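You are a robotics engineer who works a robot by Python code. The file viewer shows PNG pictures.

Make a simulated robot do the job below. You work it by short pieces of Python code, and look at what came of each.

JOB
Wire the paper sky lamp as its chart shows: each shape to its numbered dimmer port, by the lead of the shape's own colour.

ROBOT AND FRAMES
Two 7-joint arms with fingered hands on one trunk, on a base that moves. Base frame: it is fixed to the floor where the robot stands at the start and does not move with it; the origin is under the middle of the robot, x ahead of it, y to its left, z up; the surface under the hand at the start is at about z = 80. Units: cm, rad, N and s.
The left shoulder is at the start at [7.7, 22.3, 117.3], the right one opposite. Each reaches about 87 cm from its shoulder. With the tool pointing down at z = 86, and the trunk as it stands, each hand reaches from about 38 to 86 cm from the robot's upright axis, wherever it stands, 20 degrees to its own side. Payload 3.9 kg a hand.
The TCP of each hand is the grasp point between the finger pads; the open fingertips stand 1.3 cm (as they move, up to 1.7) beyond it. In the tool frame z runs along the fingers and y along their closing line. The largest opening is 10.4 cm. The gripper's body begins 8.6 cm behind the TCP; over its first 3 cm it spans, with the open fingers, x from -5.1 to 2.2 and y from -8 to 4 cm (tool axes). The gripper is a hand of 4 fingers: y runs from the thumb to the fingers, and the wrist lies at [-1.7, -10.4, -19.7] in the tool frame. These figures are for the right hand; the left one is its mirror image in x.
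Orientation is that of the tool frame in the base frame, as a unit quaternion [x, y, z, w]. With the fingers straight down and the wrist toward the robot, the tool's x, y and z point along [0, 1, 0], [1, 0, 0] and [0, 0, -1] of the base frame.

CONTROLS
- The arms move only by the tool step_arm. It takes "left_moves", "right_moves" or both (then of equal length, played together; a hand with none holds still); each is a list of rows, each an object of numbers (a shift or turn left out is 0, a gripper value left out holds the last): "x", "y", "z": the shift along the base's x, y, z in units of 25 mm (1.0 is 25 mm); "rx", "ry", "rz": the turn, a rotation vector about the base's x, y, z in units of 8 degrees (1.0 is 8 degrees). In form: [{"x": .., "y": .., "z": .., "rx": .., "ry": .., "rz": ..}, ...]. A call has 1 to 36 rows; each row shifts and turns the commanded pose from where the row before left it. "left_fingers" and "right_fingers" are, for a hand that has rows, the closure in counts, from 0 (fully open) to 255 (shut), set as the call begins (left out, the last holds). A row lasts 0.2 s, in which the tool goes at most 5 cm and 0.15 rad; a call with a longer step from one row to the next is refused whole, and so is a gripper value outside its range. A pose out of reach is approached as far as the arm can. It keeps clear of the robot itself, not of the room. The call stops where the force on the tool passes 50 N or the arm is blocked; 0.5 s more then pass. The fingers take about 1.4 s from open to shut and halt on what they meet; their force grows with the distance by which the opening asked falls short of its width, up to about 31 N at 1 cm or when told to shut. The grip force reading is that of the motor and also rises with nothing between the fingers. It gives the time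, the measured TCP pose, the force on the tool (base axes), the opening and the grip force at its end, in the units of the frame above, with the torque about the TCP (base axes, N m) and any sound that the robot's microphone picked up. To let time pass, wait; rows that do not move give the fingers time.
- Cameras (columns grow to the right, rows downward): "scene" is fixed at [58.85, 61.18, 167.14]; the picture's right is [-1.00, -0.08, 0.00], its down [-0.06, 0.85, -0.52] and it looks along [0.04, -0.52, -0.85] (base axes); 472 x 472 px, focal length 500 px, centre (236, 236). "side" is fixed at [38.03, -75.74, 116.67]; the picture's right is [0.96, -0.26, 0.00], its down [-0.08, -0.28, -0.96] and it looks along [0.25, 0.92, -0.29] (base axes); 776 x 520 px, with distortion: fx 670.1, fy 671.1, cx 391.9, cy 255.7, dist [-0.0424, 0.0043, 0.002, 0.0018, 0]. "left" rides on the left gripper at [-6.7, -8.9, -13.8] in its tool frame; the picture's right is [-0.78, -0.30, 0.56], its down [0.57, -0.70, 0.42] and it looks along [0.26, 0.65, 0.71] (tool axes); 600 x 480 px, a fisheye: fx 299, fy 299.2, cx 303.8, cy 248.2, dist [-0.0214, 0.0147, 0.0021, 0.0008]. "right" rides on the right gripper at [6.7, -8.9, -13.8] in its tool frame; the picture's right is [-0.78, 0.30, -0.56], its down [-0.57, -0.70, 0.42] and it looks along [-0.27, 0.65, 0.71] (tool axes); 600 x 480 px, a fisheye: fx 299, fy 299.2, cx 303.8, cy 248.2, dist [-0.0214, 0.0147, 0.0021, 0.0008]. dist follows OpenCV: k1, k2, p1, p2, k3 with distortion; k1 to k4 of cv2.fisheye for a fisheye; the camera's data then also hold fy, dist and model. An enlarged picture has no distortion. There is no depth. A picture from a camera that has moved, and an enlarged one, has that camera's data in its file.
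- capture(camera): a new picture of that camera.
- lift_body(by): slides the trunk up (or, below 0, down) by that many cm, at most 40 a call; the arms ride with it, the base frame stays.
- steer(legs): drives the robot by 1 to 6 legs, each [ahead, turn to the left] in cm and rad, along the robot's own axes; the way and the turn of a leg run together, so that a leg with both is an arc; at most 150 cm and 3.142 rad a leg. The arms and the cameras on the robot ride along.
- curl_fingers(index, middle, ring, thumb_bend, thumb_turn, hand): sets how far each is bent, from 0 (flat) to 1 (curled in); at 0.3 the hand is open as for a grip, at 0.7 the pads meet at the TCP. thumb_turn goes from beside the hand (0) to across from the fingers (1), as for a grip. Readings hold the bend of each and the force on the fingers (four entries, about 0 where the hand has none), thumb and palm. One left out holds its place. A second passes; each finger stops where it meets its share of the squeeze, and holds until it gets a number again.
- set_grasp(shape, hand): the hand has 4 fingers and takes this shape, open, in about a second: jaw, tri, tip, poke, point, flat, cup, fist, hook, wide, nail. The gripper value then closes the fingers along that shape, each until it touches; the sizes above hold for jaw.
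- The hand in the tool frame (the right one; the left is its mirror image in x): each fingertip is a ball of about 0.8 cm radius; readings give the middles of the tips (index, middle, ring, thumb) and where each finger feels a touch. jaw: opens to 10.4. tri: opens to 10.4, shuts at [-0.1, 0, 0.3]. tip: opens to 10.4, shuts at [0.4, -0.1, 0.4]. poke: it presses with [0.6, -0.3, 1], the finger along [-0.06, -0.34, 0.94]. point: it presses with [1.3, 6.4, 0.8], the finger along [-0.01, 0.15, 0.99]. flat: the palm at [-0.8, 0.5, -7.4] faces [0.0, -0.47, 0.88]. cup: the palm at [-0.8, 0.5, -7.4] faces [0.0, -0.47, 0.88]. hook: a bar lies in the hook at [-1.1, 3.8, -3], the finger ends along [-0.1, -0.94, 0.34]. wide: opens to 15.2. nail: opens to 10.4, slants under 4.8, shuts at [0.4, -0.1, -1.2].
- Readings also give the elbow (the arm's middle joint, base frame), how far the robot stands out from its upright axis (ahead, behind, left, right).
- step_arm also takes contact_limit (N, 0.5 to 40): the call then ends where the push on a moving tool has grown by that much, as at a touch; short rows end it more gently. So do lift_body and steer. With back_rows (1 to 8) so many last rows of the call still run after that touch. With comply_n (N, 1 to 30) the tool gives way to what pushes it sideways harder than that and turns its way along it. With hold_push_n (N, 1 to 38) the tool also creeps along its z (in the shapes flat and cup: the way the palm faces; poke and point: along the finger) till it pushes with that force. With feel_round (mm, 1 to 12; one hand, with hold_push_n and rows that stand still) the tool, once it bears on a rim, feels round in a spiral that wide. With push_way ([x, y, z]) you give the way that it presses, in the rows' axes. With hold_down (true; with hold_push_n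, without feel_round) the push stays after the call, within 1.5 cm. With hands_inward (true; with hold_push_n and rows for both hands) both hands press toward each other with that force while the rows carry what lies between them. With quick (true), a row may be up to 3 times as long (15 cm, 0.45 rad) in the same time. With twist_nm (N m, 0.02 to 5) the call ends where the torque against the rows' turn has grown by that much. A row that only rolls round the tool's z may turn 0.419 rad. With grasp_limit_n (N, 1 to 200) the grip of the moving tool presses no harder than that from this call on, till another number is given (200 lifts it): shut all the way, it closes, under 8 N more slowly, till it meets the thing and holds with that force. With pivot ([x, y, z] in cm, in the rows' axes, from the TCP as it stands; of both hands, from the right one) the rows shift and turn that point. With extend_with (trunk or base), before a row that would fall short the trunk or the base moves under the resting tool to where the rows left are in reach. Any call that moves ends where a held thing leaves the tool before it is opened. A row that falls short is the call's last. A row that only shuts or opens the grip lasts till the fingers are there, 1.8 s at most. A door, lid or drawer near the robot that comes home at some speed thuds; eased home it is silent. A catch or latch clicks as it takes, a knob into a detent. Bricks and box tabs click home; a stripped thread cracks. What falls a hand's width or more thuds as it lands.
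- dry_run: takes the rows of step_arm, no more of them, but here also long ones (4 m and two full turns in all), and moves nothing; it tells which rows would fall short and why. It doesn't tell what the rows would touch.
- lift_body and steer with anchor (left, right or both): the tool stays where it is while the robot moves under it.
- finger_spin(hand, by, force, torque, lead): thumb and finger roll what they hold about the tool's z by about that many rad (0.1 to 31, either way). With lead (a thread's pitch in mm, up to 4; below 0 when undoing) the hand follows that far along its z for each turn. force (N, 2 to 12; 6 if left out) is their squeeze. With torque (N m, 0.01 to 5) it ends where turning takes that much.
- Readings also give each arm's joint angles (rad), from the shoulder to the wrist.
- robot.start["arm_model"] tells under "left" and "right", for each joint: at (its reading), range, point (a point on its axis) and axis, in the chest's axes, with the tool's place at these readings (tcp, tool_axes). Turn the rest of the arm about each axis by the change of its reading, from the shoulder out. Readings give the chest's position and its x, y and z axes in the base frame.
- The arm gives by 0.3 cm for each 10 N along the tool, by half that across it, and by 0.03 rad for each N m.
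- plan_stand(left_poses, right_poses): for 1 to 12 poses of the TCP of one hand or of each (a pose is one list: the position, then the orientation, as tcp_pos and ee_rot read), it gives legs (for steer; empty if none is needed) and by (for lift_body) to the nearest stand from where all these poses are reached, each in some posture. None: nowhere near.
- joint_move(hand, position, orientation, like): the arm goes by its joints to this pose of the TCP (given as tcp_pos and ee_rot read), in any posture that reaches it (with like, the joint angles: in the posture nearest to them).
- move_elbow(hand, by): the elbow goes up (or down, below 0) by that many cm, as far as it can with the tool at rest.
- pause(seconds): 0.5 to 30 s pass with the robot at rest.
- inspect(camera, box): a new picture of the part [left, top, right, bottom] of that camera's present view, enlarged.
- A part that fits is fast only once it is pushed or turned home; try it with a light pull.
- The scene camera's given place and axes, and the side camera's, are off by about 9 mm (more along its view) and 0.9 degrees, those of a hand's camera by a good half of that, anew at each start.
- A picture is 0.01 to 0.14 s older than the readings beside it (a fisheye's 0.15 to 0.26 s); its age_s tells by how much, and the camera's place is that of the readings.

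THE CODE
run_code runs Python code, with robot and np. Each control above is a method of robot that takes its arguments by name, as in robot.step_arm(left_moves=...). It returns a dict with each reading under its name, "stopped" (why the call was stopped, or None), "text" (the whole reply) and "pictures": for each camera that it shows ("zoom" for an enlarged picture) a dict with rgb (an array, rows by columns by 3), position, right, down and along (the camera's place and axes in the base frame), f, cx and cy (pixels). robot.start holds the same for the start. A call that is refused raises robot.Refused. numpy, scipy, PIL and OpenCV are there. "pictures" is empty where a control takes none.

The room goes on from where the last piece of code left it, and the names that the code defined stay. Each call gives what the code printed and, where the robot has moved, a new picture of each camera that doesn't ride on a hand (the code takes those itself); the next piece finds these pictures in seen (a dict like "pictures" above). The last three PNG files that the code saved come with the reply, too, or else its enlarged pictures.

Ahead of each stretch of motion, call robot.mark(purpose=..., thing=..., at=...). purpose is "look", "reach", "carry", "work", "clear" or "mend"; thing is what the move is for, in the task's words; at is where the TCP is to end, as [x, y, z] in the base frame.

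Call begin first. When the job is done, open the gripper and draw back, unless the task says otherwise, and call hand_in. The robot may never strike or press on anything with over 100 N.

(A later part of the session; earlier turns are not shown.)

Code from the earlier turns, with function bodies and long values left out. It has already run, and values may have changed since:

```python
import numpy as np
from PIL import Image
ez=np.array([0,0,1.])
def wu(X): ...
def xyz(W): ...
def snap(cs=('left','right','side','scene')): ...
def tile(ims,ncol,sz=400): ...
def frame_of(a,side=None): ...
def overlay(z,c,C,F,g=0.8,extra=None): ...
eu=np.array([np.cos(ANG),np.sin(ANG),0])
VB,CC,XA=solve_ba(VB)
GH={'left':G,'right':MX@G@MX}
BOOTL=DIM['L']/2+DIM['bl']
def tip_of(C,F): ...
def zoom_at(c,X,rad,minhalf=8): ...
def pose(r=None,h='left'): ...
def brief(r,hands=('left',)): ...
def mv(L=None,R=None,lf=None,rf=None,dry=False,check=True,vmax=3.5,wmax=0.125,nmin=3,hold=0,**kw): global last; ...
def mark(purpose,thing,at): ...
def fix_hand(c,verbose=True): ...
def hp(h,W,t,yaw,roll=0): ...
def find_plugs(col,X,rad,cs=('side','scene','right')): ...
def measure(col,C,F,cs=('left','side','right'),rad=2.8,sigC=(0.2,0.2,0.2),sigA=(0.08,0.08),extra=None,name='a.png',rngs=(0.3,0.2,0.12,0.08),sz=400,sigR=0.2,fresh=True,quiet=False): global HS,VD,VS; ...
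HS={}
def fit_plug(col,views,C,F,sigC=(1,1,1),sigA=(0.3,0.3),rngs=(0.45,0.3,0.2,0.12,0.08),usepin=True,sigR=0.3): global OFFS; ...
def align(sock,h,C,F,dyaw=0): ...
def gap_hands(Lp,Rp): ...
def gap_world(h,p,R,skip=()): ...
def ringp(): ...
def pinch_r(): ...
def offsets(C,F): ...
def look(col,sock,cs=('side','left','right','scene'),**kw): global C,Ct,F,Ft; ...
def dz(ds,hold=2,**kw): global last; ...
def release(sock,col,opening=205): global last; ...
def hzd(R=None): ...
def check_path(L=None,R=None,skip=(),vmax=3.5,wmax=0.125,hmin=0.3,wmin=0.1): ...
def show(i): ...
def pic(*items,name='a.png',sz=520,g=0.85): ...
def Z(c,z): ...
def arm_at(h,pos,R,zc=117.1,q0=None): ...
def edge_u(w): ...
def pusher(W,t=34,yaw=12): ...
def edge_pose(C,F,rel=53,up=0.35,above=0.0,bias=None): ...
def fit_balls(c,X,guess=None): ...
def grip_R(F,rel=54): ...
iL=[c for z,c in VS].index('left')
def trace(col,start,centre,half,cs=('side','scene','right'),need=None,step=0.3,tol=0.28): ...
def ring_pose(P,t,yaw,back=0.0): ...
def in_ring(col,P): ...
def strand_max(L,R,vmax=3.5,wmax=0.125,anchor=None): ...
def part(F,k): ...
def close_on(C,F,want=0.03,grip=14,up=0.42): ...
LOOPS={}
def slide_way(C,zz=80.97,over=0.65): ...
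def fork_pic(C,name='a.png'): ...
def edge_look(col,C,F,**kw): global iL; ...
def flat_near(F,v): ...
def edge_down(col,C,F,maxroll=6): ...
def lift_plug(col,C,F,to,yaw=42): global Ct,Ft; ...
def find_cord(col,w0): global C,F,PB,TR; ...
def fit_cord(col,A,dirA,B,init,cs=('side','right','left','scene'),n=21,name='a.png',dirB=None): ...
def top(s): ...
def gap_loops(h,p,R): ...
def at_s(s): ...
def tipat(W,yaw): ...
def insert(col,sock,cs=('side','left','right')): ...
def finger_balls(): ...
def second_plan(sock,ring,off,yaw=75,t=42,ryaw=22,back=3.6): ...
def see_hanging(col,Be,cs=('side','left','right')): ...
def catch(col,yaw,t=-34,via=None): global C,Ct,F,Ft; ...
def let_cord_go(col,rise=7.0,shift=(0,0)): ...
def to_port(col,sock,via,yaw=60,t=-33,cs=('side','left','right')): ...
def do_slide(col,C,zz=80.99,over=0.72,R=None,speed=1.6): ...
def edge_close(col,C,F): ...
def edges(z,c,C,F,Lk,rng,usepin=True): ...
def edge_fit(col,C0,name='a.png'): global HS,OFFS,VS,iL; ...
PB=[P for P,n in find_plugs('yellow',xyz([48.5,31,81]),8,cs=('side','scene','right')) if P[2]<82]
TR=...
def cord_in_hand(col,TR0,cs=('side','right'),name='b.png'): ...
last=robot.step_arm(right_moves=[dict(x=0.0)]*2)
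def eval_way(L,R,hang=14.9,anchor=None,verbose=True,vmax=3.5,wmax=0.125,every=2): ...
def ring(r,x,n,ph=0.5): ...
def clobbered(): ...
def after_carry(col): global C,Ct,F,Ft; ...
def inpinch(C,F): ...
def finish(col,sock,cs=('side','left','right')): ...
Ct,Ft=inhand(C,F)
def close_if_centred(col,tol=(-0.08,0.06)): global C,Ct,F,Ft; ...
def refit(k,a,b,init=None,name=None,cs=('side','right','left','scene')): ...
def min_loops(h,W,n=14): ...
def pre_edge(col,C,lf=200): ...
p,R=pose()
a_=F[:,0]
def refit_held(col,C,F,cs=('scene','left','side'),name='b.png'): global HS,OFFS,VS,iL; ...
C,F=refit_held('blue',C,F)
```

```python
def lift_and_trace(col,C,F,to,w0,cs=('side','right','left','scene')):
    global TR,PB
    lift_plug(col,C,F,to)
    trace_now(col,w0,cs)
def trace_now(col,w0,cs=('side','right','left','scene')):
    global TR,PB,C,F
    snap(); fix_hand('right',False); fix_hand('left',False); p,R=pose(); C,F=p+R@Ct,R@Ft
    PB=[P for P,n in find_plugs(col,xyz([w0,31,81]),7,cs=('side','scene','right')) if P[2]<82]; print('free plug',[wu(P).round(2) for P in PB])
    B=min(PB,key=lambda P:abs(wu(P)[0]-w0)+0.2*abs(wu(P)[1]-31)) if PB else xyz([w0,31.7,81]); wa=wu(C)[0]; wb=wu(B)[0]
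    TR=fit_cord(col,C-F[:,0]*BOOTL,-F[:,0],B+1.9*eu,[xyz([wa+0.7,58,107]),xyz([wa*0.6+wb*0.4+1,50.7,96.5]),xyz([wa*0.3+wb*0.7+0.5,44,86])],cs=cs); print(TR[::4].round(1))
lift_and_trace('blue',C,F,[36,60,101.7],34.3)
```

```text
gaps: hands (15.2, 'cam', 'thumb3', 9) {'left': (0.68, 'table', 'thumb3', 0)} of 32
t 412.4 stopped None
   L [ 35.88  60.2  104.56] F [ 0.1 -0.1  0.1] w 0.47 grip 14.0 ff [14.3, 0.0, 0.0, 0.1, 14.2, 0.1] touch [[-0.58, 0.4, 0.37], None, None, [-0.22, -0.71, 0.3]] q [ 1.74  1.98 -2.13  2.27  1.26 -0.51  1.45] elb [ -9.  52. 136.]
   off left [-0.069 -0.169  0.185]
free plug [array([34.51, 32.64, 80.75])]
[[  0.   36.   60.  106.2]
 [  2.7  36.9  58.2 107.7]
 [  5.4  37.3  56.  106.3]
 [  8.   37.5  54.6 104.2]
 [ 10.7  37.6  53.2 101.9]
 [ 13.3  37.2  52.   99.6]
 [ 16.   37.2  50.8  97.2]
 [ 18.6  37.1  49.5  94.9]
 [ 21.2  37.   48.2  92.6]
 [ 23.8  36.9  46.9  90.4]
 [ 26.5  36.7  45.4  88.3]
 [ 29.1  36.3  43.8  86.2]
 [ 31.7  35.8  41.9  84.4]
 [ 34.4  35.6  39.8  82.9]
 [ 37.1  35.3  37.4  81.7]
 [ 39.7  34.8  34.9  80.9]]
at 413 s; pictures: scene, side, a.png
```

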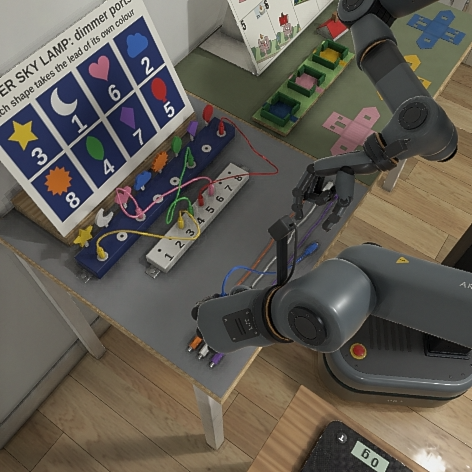

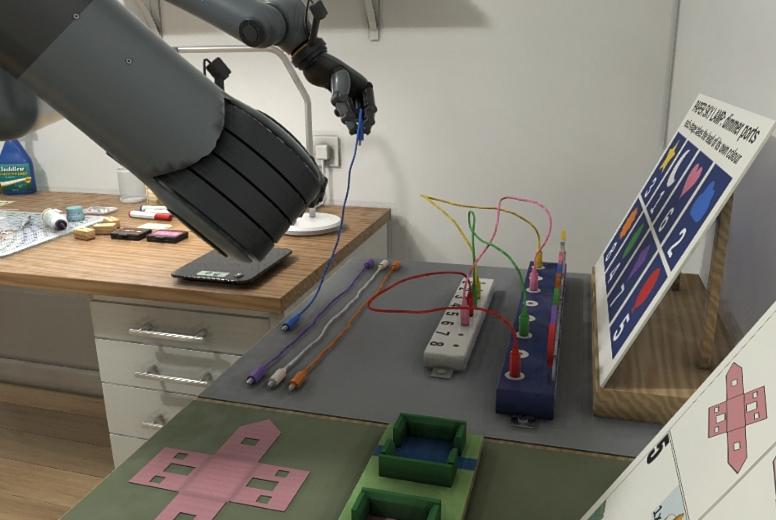

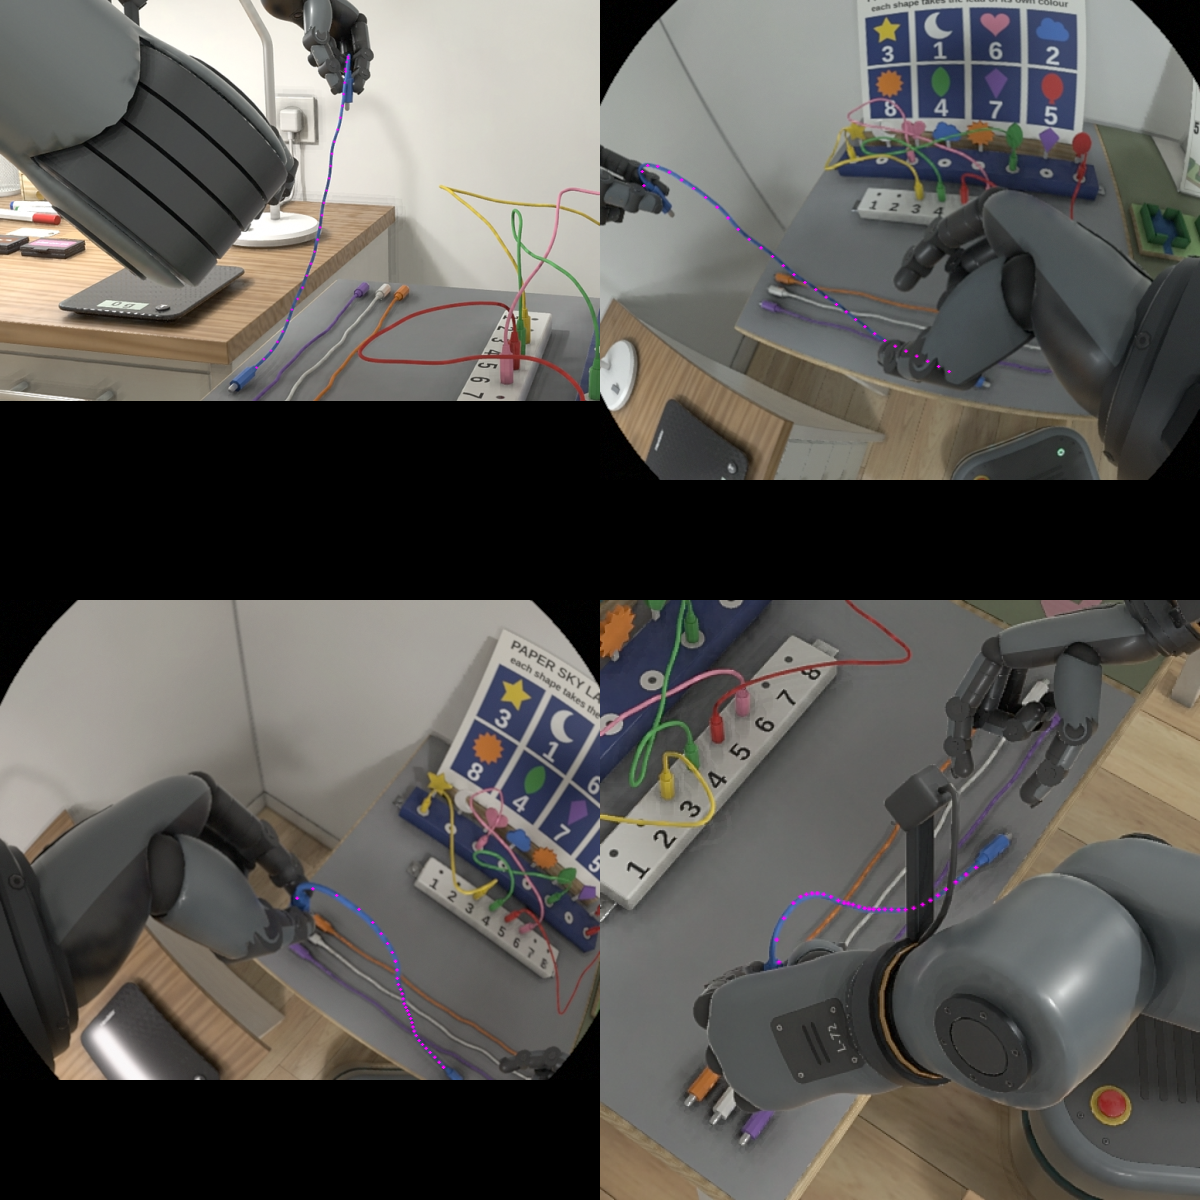

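```python
TR0=TR.copy(); P=at_s(27.6); tg=ring_pose(P-[0.0,0,0],47,2,-1.45); wr=[ring_pose(P,46,5,4.0),tg]
print(P,gap_world('right',*tg),np.round(arm_at('right',*tg,126.1)[:2],2),arm_at('right',*tg,126.1)[3])
assert check_path(R=wr)
mark('reach','blue lead, cord',tg[0])
mv(R=wr,vmax=2.5,hold=2)
snap(); fix_hand('right',False); fix_hand('left',False)
T2=cord_in_hand('blue',TR0,cs=('side','right','scene')); pic(('right',pinch_r(),4),('left',pinch_r(),4),('scene',pinch_r(),5),sz=420)
```

```text
[36.497 44.711 87.356] [(4.39, 'table', 'ring1'), (15.27, 'dimmer', 'index1'), (17.31, 'D3', 'index1')] [0.3 2. ] [29.372 -1.721 98.613]
   gaps: hands (15.6, 'thumb3', 'cam', 13) {'right': (4.39, 'table', 'ring1', 13)} of 14
t 415.0 stopped None
   R [36.39 46.18 85.67] F [ 0.1 -0.  -0.6] w 3.49 grip 0.1 ff [0.1, 0.0, 0.1, 0.0, 0.1, 0.0] touch None q [ 0.62  0.04 -1.52  1.45 -0.29 -1.38  2.83] elb [ 39.   0. 103.]
   s 24.7 [ 0.99  0.54 -1.99] [36.98 45.94 87.77]
   s 25.3 [ 0.35  0.5  -1.85] [36.95 45.61 87.2 ]
   s 26.0 [-0.29  0.45 -1.71] [36.91 45.27 86.63]
   s 26.6 [-0.94  0.37 -1.6 ] [36.85 44.91 86.08]
   s 27.3 [-1.58  0.27 -1.54] [36.76 44.52 85.57]
at 415 s; pictures: scene, side, b.png, a.png
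```

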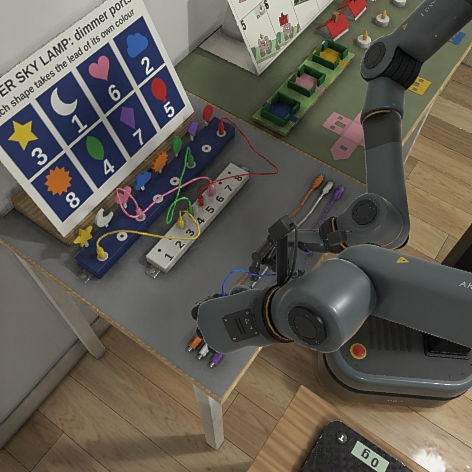

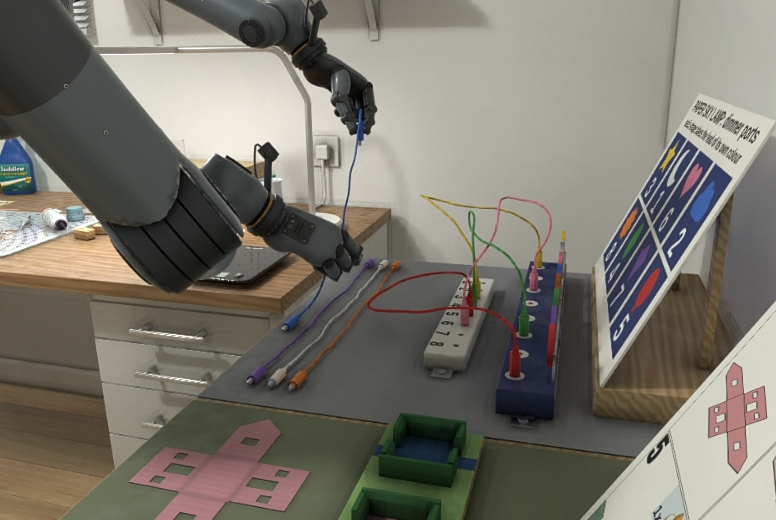

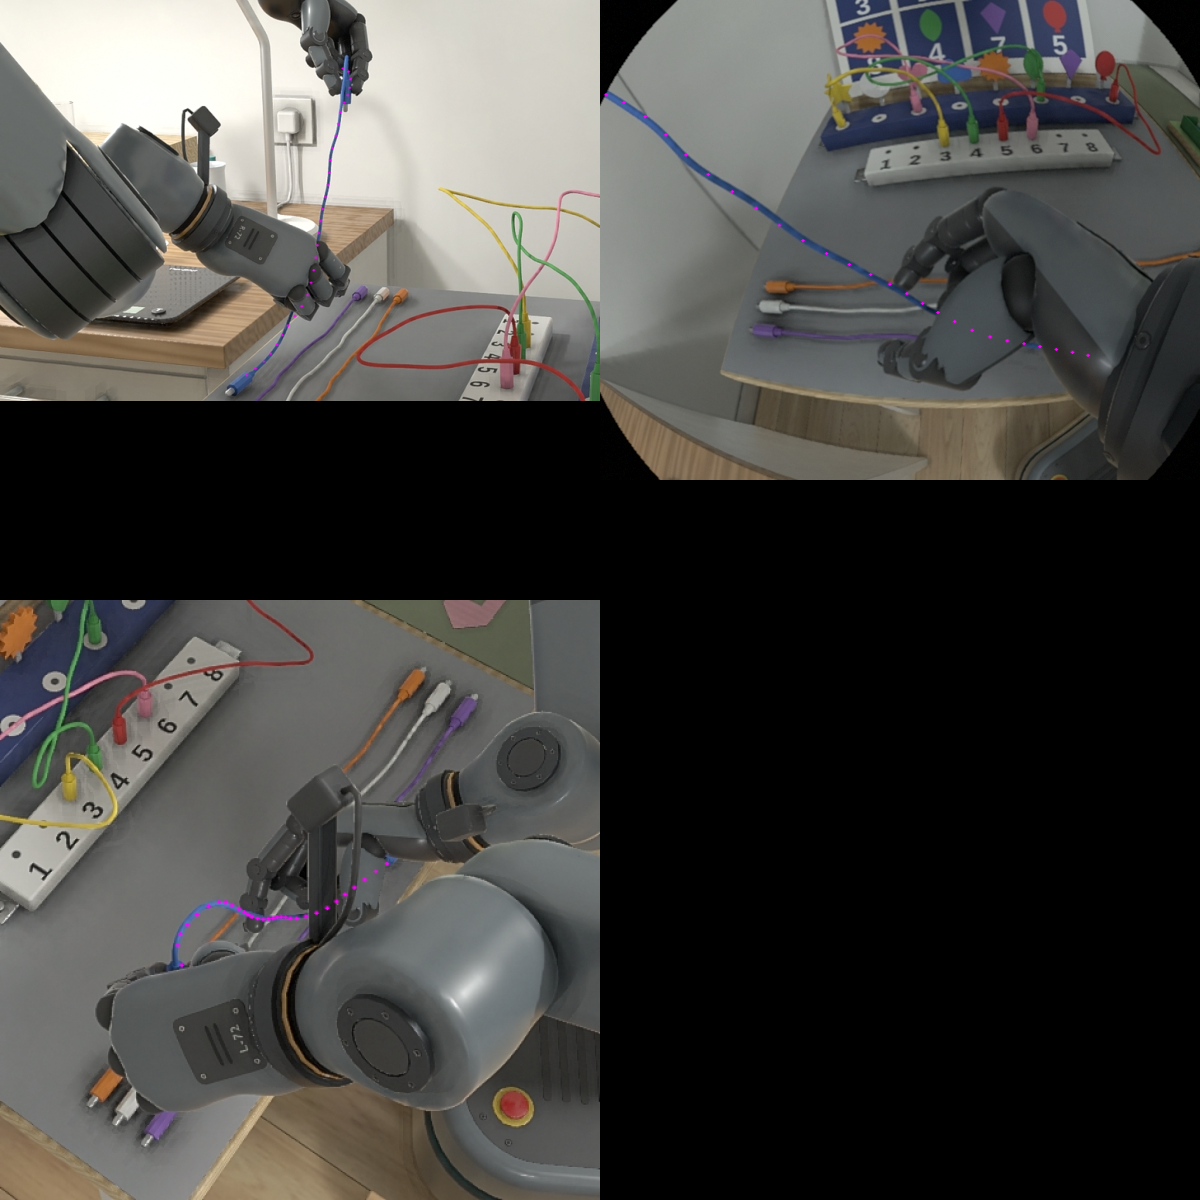

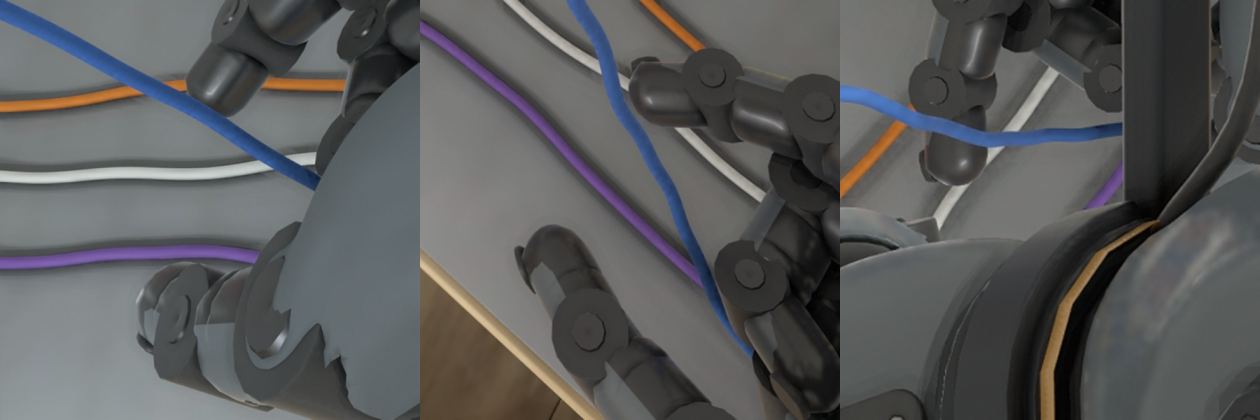

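```python
def close_ring(d=(0,0,0)):
    pr,Rr=pose(None,'right'); Rg=Rr@GH['right']
    mv(R=[(pr+Rg@np.array(d),Rr)],rf=255,grasp_limit_n=3.0,nmin=2,hold=3,check=False); print(last['right_fingertips'])
    snap(); pic(('right',pinch_r(),4),('left',pinch_r(),4),('scene',pinch_r(),5),sz=420)
close_ring((-0.8,0.3,0.1))
```

```text
t 416.7 stopped None
   R [36.6  45.62 85.1 ] F [ 0.3 -0.  -0. ] w 0.32 grip 0.0 ff [0.0, 0.0, 0.0, 0.0, 0.1, 0.0] touch None q [ 0.61  0.06 -1.52  1.45 -0.3  -1.37  2.83] elb [ 39.   0. 103.]
[[0.8, 0.88, 0.36], [-1.15, -0.42, -4.53], [-2.96, -0.7, -5.43], [-0.03, -0.83, 0.29]]
at 417 s; pictures: scene, side, a.png
```

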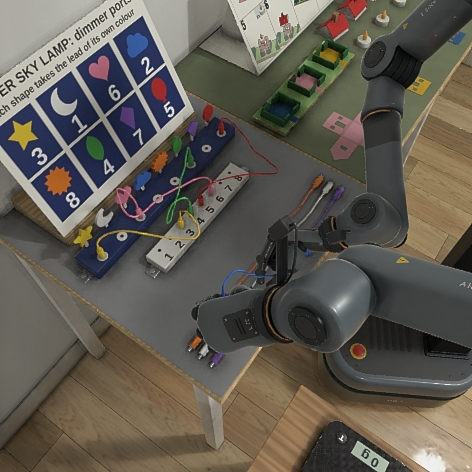

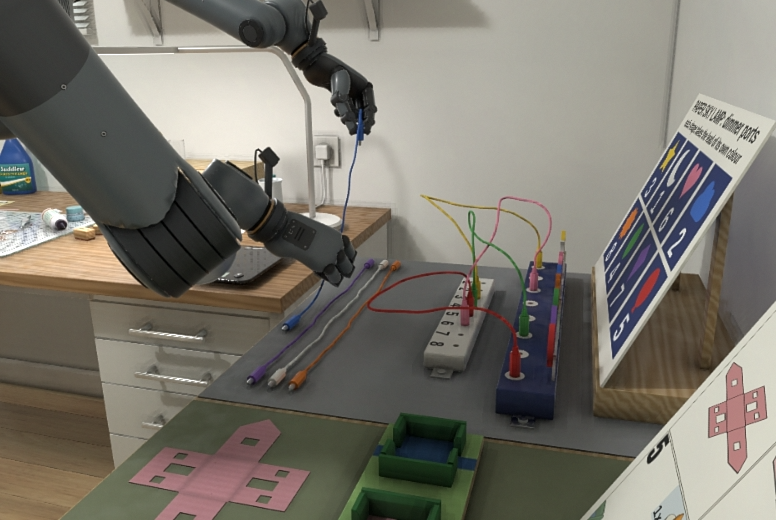

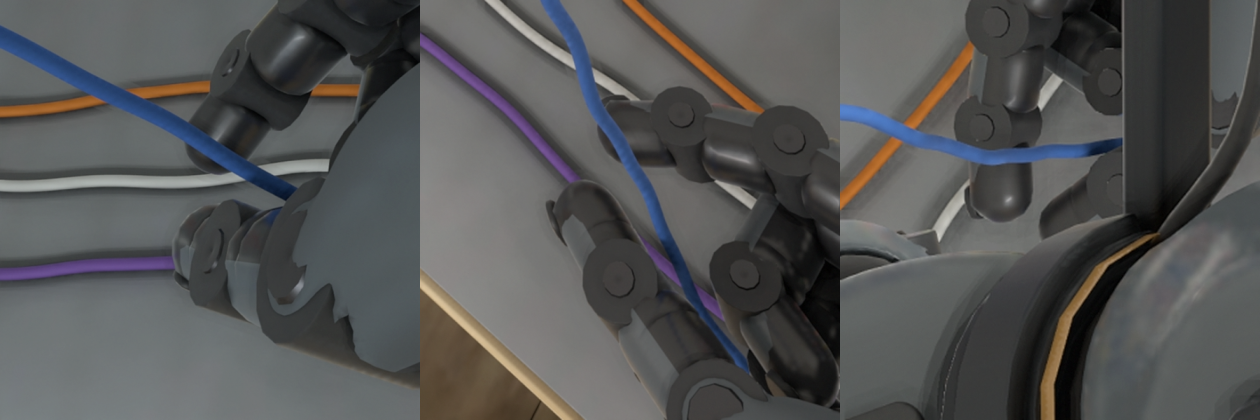

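```python
LOOPS['pink']=np.stack([np.interp(np.linspace(0,15,61),np.arange(16),c_) for c_ in np.array([[0,58.5,34.1,85.9],[2.7,58.8,35.3,88.3],[5.4,59.4,37.3,90],[8.1,59.8,39.8,90.9],[10.8,60.3,42.3,91.7],[13.4,60.6,44.8,92.4],[16.1,60.6,47.3,93.1],[18.7,60.3,49.9,93.7],[21.4,60.2,52.4,94.6],[24,62.2,53.6,95.3],[26.7,64.6,52.5,95.3],[29.3,66.7,51,95],[32,68,49.3,93.5],[34.6,67.9,48,91.2],[37.3,66.9,47.6,88.8],[39.9,66.3,47.4,86.2]]).T],1)
wl=[tipat([36.2,60,101.6],42)+(3,),tipat([36.8,59.5,101.2],45)+(3,),tipat([39,53,98.5],56)+(3,),tipat([44,43.5,95.5],68)+(3,),tipat([54,38.5,94.5],75)+(3.3,),tipat([65,41.0,94],75)+(3.6,)]
wr=[hp('right',[37,40.8,94],46,6)+(3,),hp('right',[38,37.8,104],44,14)+(3,),hp('right',[40.5,35,113.5],42,20)+(3,),hp('right',[46,33.5,119],42,22)+(3,),hp('right',[55,35.5,121],42,22)+(3.3,),hp('right',[65,40,120.7],42,22)+(3.6,)]
o=eval_way(wl,wr,hang=15,every=1); print(mv(L=wl,R=wr,dry=True))
```

```text
0 [ 35.9  59.9 106.2] [36.7 45.6 86. ] strand 24.7 hands 16.5 | B-L 25.0 thumb3 | strand-L 1.6 thumb3 | B-loop (17.8, 'yellow') | L (17.0, 'yellow', 'index3') R 12.2
1 [ 36.   59.9 106.1] [36.7 44.4 88.1] strand 23.8 hands 17.2 | B-L 24.1 thumb3 | strand-L 1.6 thumb3 | B-loop (16.8, 'yellow') | L (16.9, 'yellow', 'index3') R 11.6
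2 [ 36.1  59.9 106. ] [36.8 42.6 91.1] strand 22.9 hands 18.6 | B-L 23.1 thumb3 | strand-L 1.8 thumb3 | B-loop (15.8, 'yellow') | L (16.9, 'yellow', 'index3') R 11.7
3 [ 36.2  59.9 105.9] [37.  41.1 94.1] strand 22.3 hands 19.0 | B-L 22.5 thumb3 | strand-L 2.1 thumb3 | B-loop (15.3, 'yellow') | L (16.8, 'yellow', 'index3') R 12.2
4 [ 36.4  59.8 105.8] [37.3 39.9 97.4] strand 21.7 hands 18.5 | B-L 21.8 thumb3 | strand-L 2.5 thumb3 | B-loop (15.1, 'red') | L (16.5, 'yellow', 'index3') R 12.9
5 [ 36.6  59.6 105.6] [ 37.6  38.9 100.7] strand 21.4 hands 18.4 | B-L 21.3 thumb3 | strand-L 2.9 thumb3 | B-loop (14.1, 'red') | L (16.2, 'yellow', 'index3') R 14.2
6 [ 36.9  59.1 105.4] [ 38.1  37.9 104. ] strand 21.2 hands 18.4 | B-L 21.0 thumb3 | strand-L 3.2 thumb3 | B-loop (13.0, 'red') | L (15.6, 'yellow', 'index3') R 15.8
7 [ 37.5  57.4 104.6] [ 38.8  37.  107.1] strand 20.6 hands 17.7 | B-L 20.0 thumb3 | strand-L 3.1 thumb2 | B-loop (11.9, 'red') | L (14.0, 'yellow', 'index3') R 17.8
8 [ 38.2  55.2 103.8] [ 39.6  36.  110.3] strand 20.3 hands 15.5 | B-L 18.7 thumb1 | strand-L 3.0 thumb1 | B-loop (11.5, 'red') | L (12.1, 'yellow', 'index3') R 20.0
9 [ 39.2  52.9 102.8] [ 40.6  35.2 113.2] strand 20.5 hands 12.3 | B-L 15.8 cam | strand-L 2.7 thumb1 | B-loop (11.7, 'red') | L (10.1, 'yellow', 'index3') R 22.1
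10 [ 40.6  50.  101.9] [ 42.2  34.6 115.3] strand 20.5 hands 9.0 | B-L 12.3 cam | strand-L 2.4 thumb1 | B-loop (11.9, 'red') | L (7.8, 'yellow', 'index3') R 23.6
11 [ 42.3  46.9 100.9] [ 44.   34.1 117.1] strand 20.8 hands 5.9 | B-L 8.9 cam | strand-L 2.3 thumb1 | B-loop (12.3, 'red') | L (6.0, 'yellow', 'index3') R 25.0
12 [ 44.2  44.  100. ] [ 46.   33.8 118.7] strand 21.4 hands 3.9 | B-L 6.2 cam | strand-L 2.3 thumb1 | B-loop (12.8, 'red') | L (5.1, 'yellow', 'index3') R 26.2
13 [46.8 42.1 99.5] [ 48.5  34.1 119.6] strand 21.7 hands 2.8 | B-L 4.2 cam | strand-L 1.6 cam | B-loop (13.0, 'red') | L (4.2, 'yellow', 'index2') R 26.7
14 [49.8 40.6 99.2] [ 51.2  34.7 120.3] strand 21.9 hands 2.5 | B-L 2.6 cam | strand-L 1.2 cam | B-loop (13.3, 'red') | L (4.3, 'yellow', 'index2') R 27.0
15 [52.9 39.3 99. ] [ 53.9  35.4 120.8] strand 22.2 hands 3.1 | B-L 1.5 cam | strand-L 1.7 cam | B-loop (13.9, 'green') | L (4.8, 'yellow', 'index2') R 27.5
16 [55.9 39.  98.7] [ 56.7  36.4 121. ] strand 22.4 hands 3.8 | B-L 1.3 cam | strand-L 2.2 cam | B-loop (12.8, 'green') | L (4.8, 'yellow', 'mid1') R 27.6
17 [58.9 39.6 98.6] [ 59.4  37.6 121. ] strand 22.5 hands 4.0 | B-L 1.2 cam | strand-L 2.5 cam | B-loop (11.9, 'green') | L (4.3, 'pink', 'index3') R 27.5
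18 [62.  40.3 98.5] [ 62.2  38.8 120.9] strand 22.5 hands 4.3 | B-L 1.3 cam | strand-L 2.8 cam | B-loop (11.6, 'green') | L (3.7, 'green', 'ring1') R 27.3
19 [64.1 40.8 98.4] [ 64.1  39.7 120.8] strand 22.5 hands 4.5 | B-L 1.4 cam | strand-L 2.8 thumb1 | B-loop (11.9, 'green') | L (3.6, 'green', 'ring1') R 27.1
20 [65.  41.  98.3] [ 65.   40.  120.8] strand 22.5 hands 4.6 | B-L 1.4 cam | strand-L 2.8 thumb1 | B-loop (12.1, 'green') | L (3.9, 'green', 'ring1') R 26.9
21 rows; every row is in reach

True
at 417 s; pictures: scene, side
```

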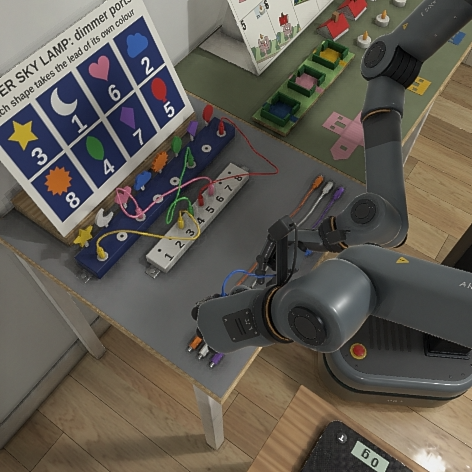

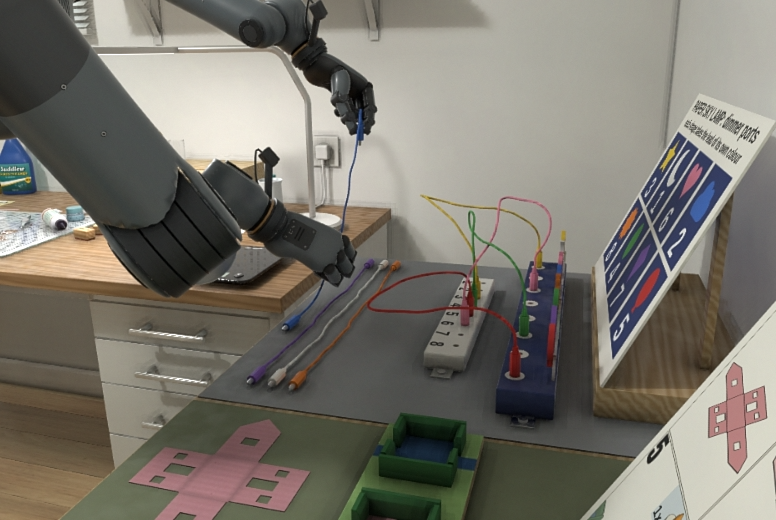

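```python
last=robot.step_arm(right_moves=[dict(x=0.0)]*1); brief(last,('right',)); T_=np.array(last['right_fingertips']); gap_=np.linalg.norm(T_[0]-T_[3]); print(gap_)
assert gap_<1.65
wr=[hp('right',[37,40.8,94],46,6)+(3,),hp('right',[38.2,37.3,104],44,14)+(3,),hp('right',[41.2,34.0,113.7],42,20)+(3,),hp('right',[46.8,33.3,119],42,22)+(3,),hp('right',[55.8,35.5,120.4],42,22)+(3.3,),hp('right',[65.6,40,120.1],42,22)+(3.6,)]
ok=check_path(L=wl,R=wr,hmin=1.0); sm=strand_max(wl,wr); assert ok
mark('carry','blue lead',wl[-1][0])
mv(L=wl,R=wr,hold=2)
after_carry('blue'); print(np.round(inpinch(C,F),2),np.linalg.norm(C-F[:,0]*BOOTL-pinch_r()))
```

```text
t 417.4 stopped None
   R [36.59 45.62 85.1 ] F [0.1 0.  0.1] w 0.02 grip 3.0 ff [0.1, 0.0, 0.0, 0.0, 0.0, 0.1] touch None q [ 0.61  0.06 -1.52  1.45 -0.3  -1.37  2.83] elb [ 39.   0. 103.]
1.196244122242613
   gaps: hands (2.6, 'cam', 'thumb3', 29) {'left': (7.27, 'shapes', 'index3', 41), 'right': (4.19, 'table', 'ring1', 0)} of 42
   strand [24.7 23.8 22.9 22.3 21.8 21.7 21.7 21.3 21.2 21.5 21.2 21.2 21.6 21.7 21.6 21.8 21.9 21.9 21.9 21.9 21.9]
t 422.3 stopped None
   L [64.78 41.35 96.55] F [ 0.2  0.4 -0. ] w 0.48 grip 14.6 ff [13.7, 0.0, 0.0, 0.0, 13.7, 0.0] touch [[-0.59, 0.42, 0.4], None, None, [-0.15, -0.6, 0.32]] q [ 1.19  0.67 -1.43  1.65  0.65 -1.33  2.68] elb [ 23.  51. 120.]
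   R [ 65.97  39.55 120.17] F [ 0.5  0.6 -0.2] w 0.02 grip 2.9 ff [0.0, 0.0, 0.1, 0.2, 0.0, 0.1] touch None q [ 0.98  0.49 -0.56  1.77  0.65 -1.47  1.65] elb [ 53.  -4. 115.]
   off right [ 0.255  0.01  -0.059]
hanging [(array([  0.77,   5.34, -13.35]), 2), (array([  1.4 ,  -2.87, -12.34]), 2), (array([  1.6 ,  -4.15, -12.09]), 2), (array([  1.63,  -5.41, -11.98]), 2), (array([  1.63,  -6.42, -11.91]), 2), (array([ 3.66,  0.82, -8.98]), 2), (array([ 4.37,  0.28, -9.49]), 2), (array([ 1.1 , -0.08, -6.51]), 2), (array([ 0.02, -3.08, -7.46]), 2), (array([ 0.63, -2.96, -9.54]), 2)] [ 65.804  40.059 120.14 ]
plug [65.38  41.088 95.992] axis [ 0.002 -0.06  -0.998] [('side', 86, 0.005, 0.01), ('left', 26, 0.013, 0.3), ('right', 20, 0.013, 0.01)]
   plug from pinch: outward -0.14, toward index 0.10, down 0.48; skew 2.9 tilt 57.9 | bias [ 0.21 -0.24  0.04]
[-0.12  0.18  0.77] 22.0859222266504
at 424 s; pictures: scene, side, b.png, a.png
```

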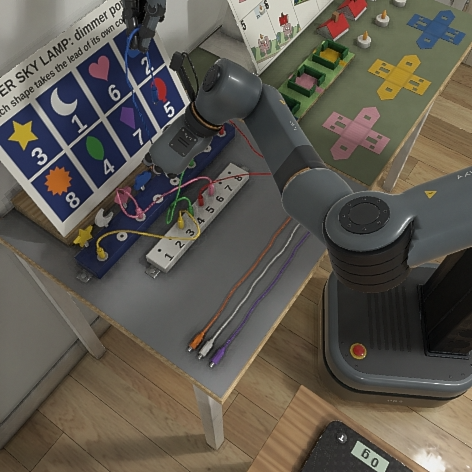

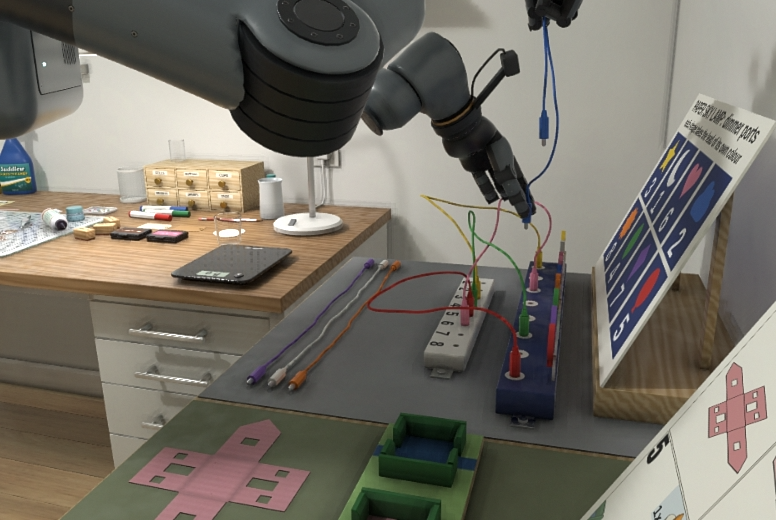

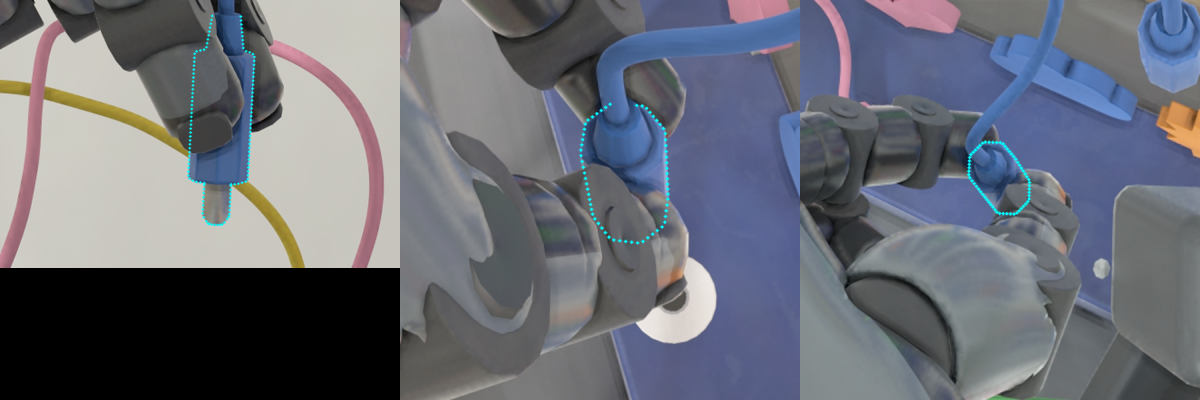

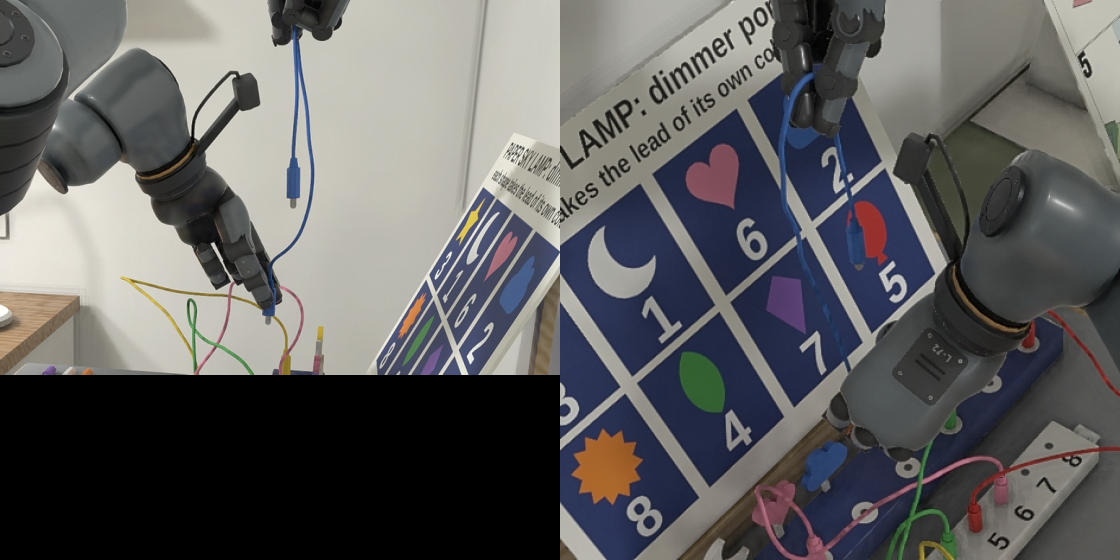

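```python
Bh,Fh=measure('blue',pinch_r()+xyz([1.5,-3,-13.2]),frame_of(-ez,eu),cs=('side','right','left'),sigC=(.5,.5,.5),sigA=(.1,.1),sigR=0.01,rad=3.2,rngs=(0.6,0.4,0.3,0.2,0.12,0.08),name='c.png'); print('hang',wu(Bh-pinch_r()).round(2))
a=align('L4',0.5,C,F); seat_=align('L4',-0.92,C,F); print(gap_world('left',*seat_))
for rg,t_,y_ in (([66.6,41,110.6],42,22),([68,42,110.6],42,22),([68,42,110.6],25,25),([67,44,110.5],25,25),([66,45,110.4],20,30),([68,44,110.4],15,20)):
    Rp=hp('right',rg,t_,y_); print(rg,t_,y_,[gap_hands((seat_[0]+xyz(d),seat_[1]),Rp)[0] for d in ([0,0,0],[-1.5,0.3,3],[-2,0,6],[-3,-1,9],[-7,-2.5,10],[-12,-3.5,9.5])],np.round(arm_at('right',*Rp,126.1)[:2],2),gap_world('right',*Rp)[0])
```

```text
plug [ 67.207  37.185 107.628] axis [ 0.046  0.017 -0.999] [('side', 117, 0.007, 0.03), ('right', 57, 0.007, 0.03), ('left', 69, 0.007, 0.26)]
hang [  1.4   -2.87 -12.51]
[(0.93, 'lamp', 'index3'), (1.02, 'L3', 'index2'), (1.04, 'D3', 'ring1')]
[66.6, 41, 110.6] 42 22 [6.8, 4.8, 3.0, 1.7, 4.6, 9.1] [0.74 6.  ] (14.8, 'chart', 'ring1')
[68, 42, 110.6] 42 22 [7.4, 5.7, 4.2, 3.0, 6.0, 10.0] [0.77 6.  ] (13.52, 'chart', 'ring1')
[68, 42, 110.6] 25 25 [7.8, 6.0, 4.9, 3.9, 6.8, 11.0] [0.62 6.  ] (14.11, 'chart', 'ring1')
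[67, 44, 110.5] 25 25 [8.9, 6.9, 5.3, 4.9, 7.2, 10.6] [0.62 6.  ] (14.98, 'chart', 'ring1')
[66, 45, 110.4] 20 30 [9.4, 7.4, 5.7, 5.6, 7.7, 10.8] [0.62 6.  ] (15.78, 'chart', 'ring1')
[68, 44, 110.4] 15 20 [9.0, 7.4, 6.1, 6.0, 8.4, 11.6] [0.51 6.  ] (14.54, 'chart', 'index1')
at 424 s; pictures: c.png
```

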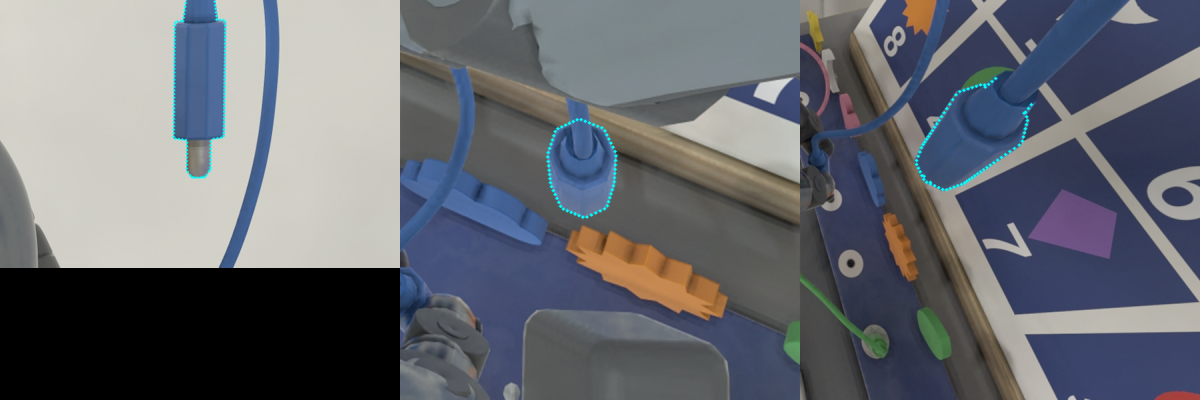

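```python
wl=[(a[0]+xyz([0.7,-0.1,8.0]),a[1],2.5),(a[0]+xyz([0.7,0,4.2]),a[1],2.5),(a[0]+xyz([0.05,0,1.2]),a[1],2),a+(1,)]
rg=np.array([67,42.3,111.2])
wr=[hp('right',rg+[0,-1,7.0],40,22)+(2.5,),hp('right',rg+[0,-0.4,3.5],37,23)+(2.5,),hp('right',rg+[0,0,0.9],35,23)+(2,),hp('right',rg,35,23)+(1,)]
assert check_path(L=wl,R=wr,hmin=1.0,wmin=0.5); print(strand_max(wl,wr))
mark('carry','blue plug to the cloud socket',a[0])
mv(L=wl,R=wr,hold=2,contact_limit=3.0)
look('blue','L4',cs=('side','left','right','scene')); print(np.round(inpinch(C,F),2))
pic(('side',XA['L4']+xyz([-4,0,5]),11),('scene',XA['L4']+xyz([-4,0,5]),13),name='b.png',sz=600)
```

```text
gaps: hands (4.3, 'cam', 'thumb3', 0) {'left': (1.64, 'L3', 'index2', 19), 'right': (14.92, 'chart', 'ring1', 19)} of 20
   strand [22.1 22.2 22.4 22.5 22.7 22.8 23.  23.2 23.4 23.5]
23.47811566613886
t 428.9 stopped None
   L [65.85 42.13 86.4 ] F [-0.4 -0.4 -0.3] w 0.3 grip 13.8 ff [13.3, 0.0, 0.0, 0.0, 13.3, 0.1] touch [[-0.57, 0.32, 0.42], None, None, [-0.01, -0.58, 0.3]] q [ 1.11  0.5  -1.57  1.36  0.51 -1.18  2.75] elb [ 24.  47. 116.]
   R [ 67.05  42.12 111.29] F [-0.1 -0.2 -0. ] w 0.02 grip 2.9 ff [0.1, 0.1, 0.0, 0.0, 0.1, 0.1] touch None q [ 0.96  0.45 -0.7   1.62  0.56 -1.35  1.61] elb [ 52.  -3. 114.]
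   off right [-0.066  0.266 -0.103]
plug [66.34  42.011 85.614] axis [ 0.008  0.036 -0.999] [('side', 71, 0.008, 0.01), ('left', 33, 0.007, 0.11), ('right', 32, 0.008, 0.02), ('scene', 7, 0.011, 0.01)]
   plug from pinch: outward -0.28, toward index 0.10, down 0.52; skew 5.3 tilt 57.4 | bias [ 0.23 -0.16 -0.15]
   tip - socket [-0.12  0.22  0.38] off square to the pads 0.8
[-0.25  0.1   0.62]
at 429 s; pictures: scene, side, a.png, b.png
```

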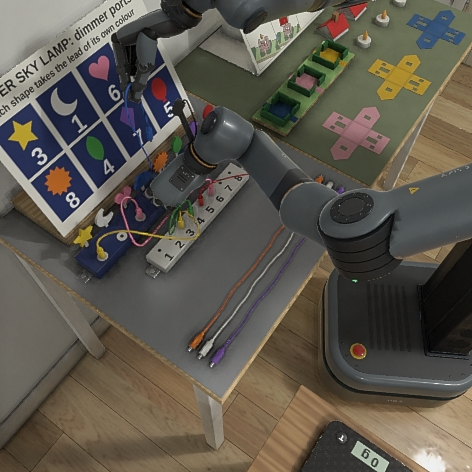

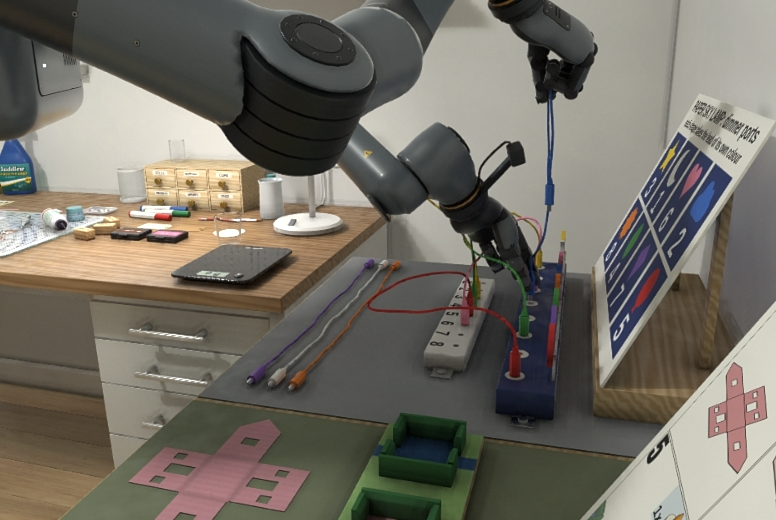

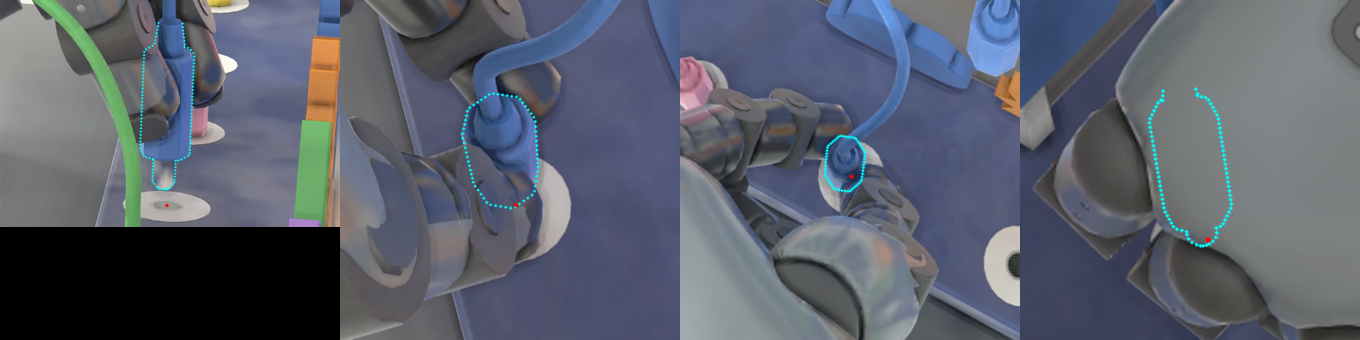

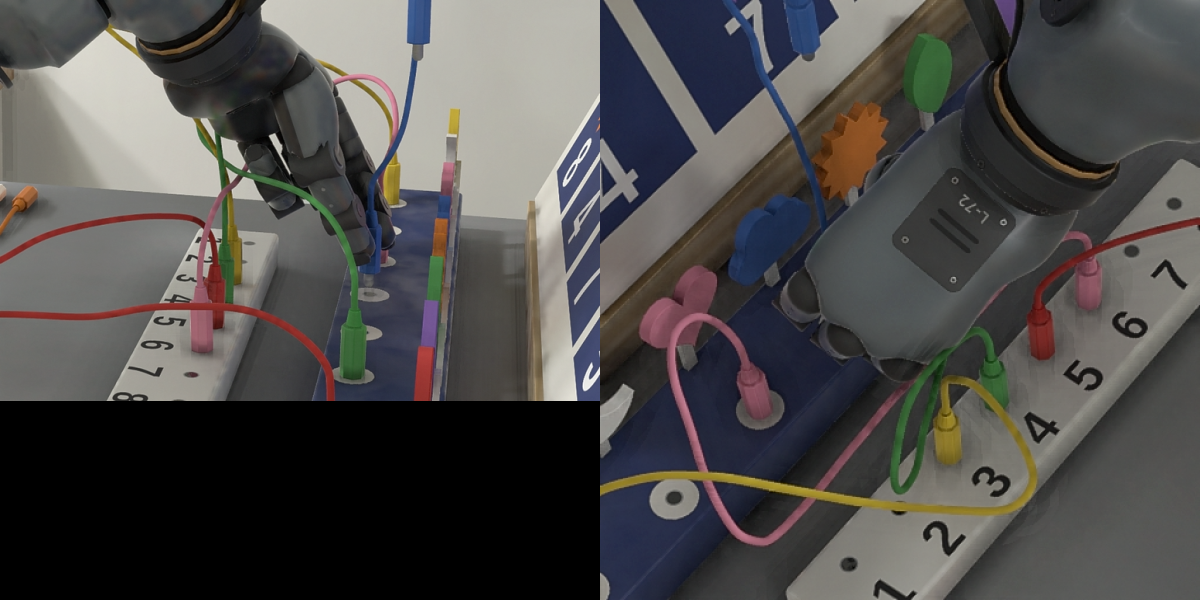

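```python
look('blue','L4',cs=('side','left','right'),name='c.png',sz=450); e=wu(tip_of(C,F)-XA['L4'])
if np.hypot(e[0],e[1])<0.35: insert('blue','L4')
```

```text
plug [66.337 42.01  85.617] axis [ 0.008  0.035 -0.999] [('side', 72, 0.007, 0.01), ('left', 34, 0.007, 0.13), ('right', 34, 0.006, 0.02)]
   plug from pinch: outward -0.28, toward index 0.09, down 0.51; skew 5.3 tilt 57.5 | bias [ 0.23 -0.16 -0.15]
   tip - socket [-0.12  0.22  0.39] off square to the pads 0.8
t 430.2 stopped None
   L [66.04 42.03 85.73] F [ 0.1 -0.1  2.2] w 0.3 grip 13.8 ff [13.6, 0.0, 0.1, 0.1, 13.8, 0.1] touch [[-0.47, 0.4, 0.43], None, None, [-0.03, -0.6, 0.34]] q [ 1.1   0.49 -1.56  1.34  0.53 -1.16  2.74] elb [ 24.  47. 116.]
plug [66.474 41.848 85.073] axis [-0.006  0.023 -1.   ] [('side', 67, 0.008, 0.01), ('left', 31, 0.006, 0.16), ('right', 29, 0.006, 0.01)]
   plug from pinch: outward -0.28, toward index 0.11, down 0.44; skew 6.0 tilt 56.8 | bias [ 0.18 -0.23 -0.1 ]
   tip - socket [-0.01  0.03 -0.16] off square to the pads 1.3
   in the pinch [-0.25  0.11  0.59]
t 431.9 stopped None
   L [65.95 41.94 84.75] F [ 0.7 -0.2 12.1] w 0.32 grip 18.1 ff [20.7, 0.0, 0.0, 0.0, 19.4, 0.1] touch [[-0.42, 0.16, 0.3], None, None, [0.22, -0.52, 0.22]] q [ 1.08  0.48 -1.56  1.31  0.52 -1.13  2.74] elb [ 24.  47. 115.]
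   > heard: snap
snap True depth 0.94
at 432 s; pictures: scene, side, c.png, a.png, b.png
```

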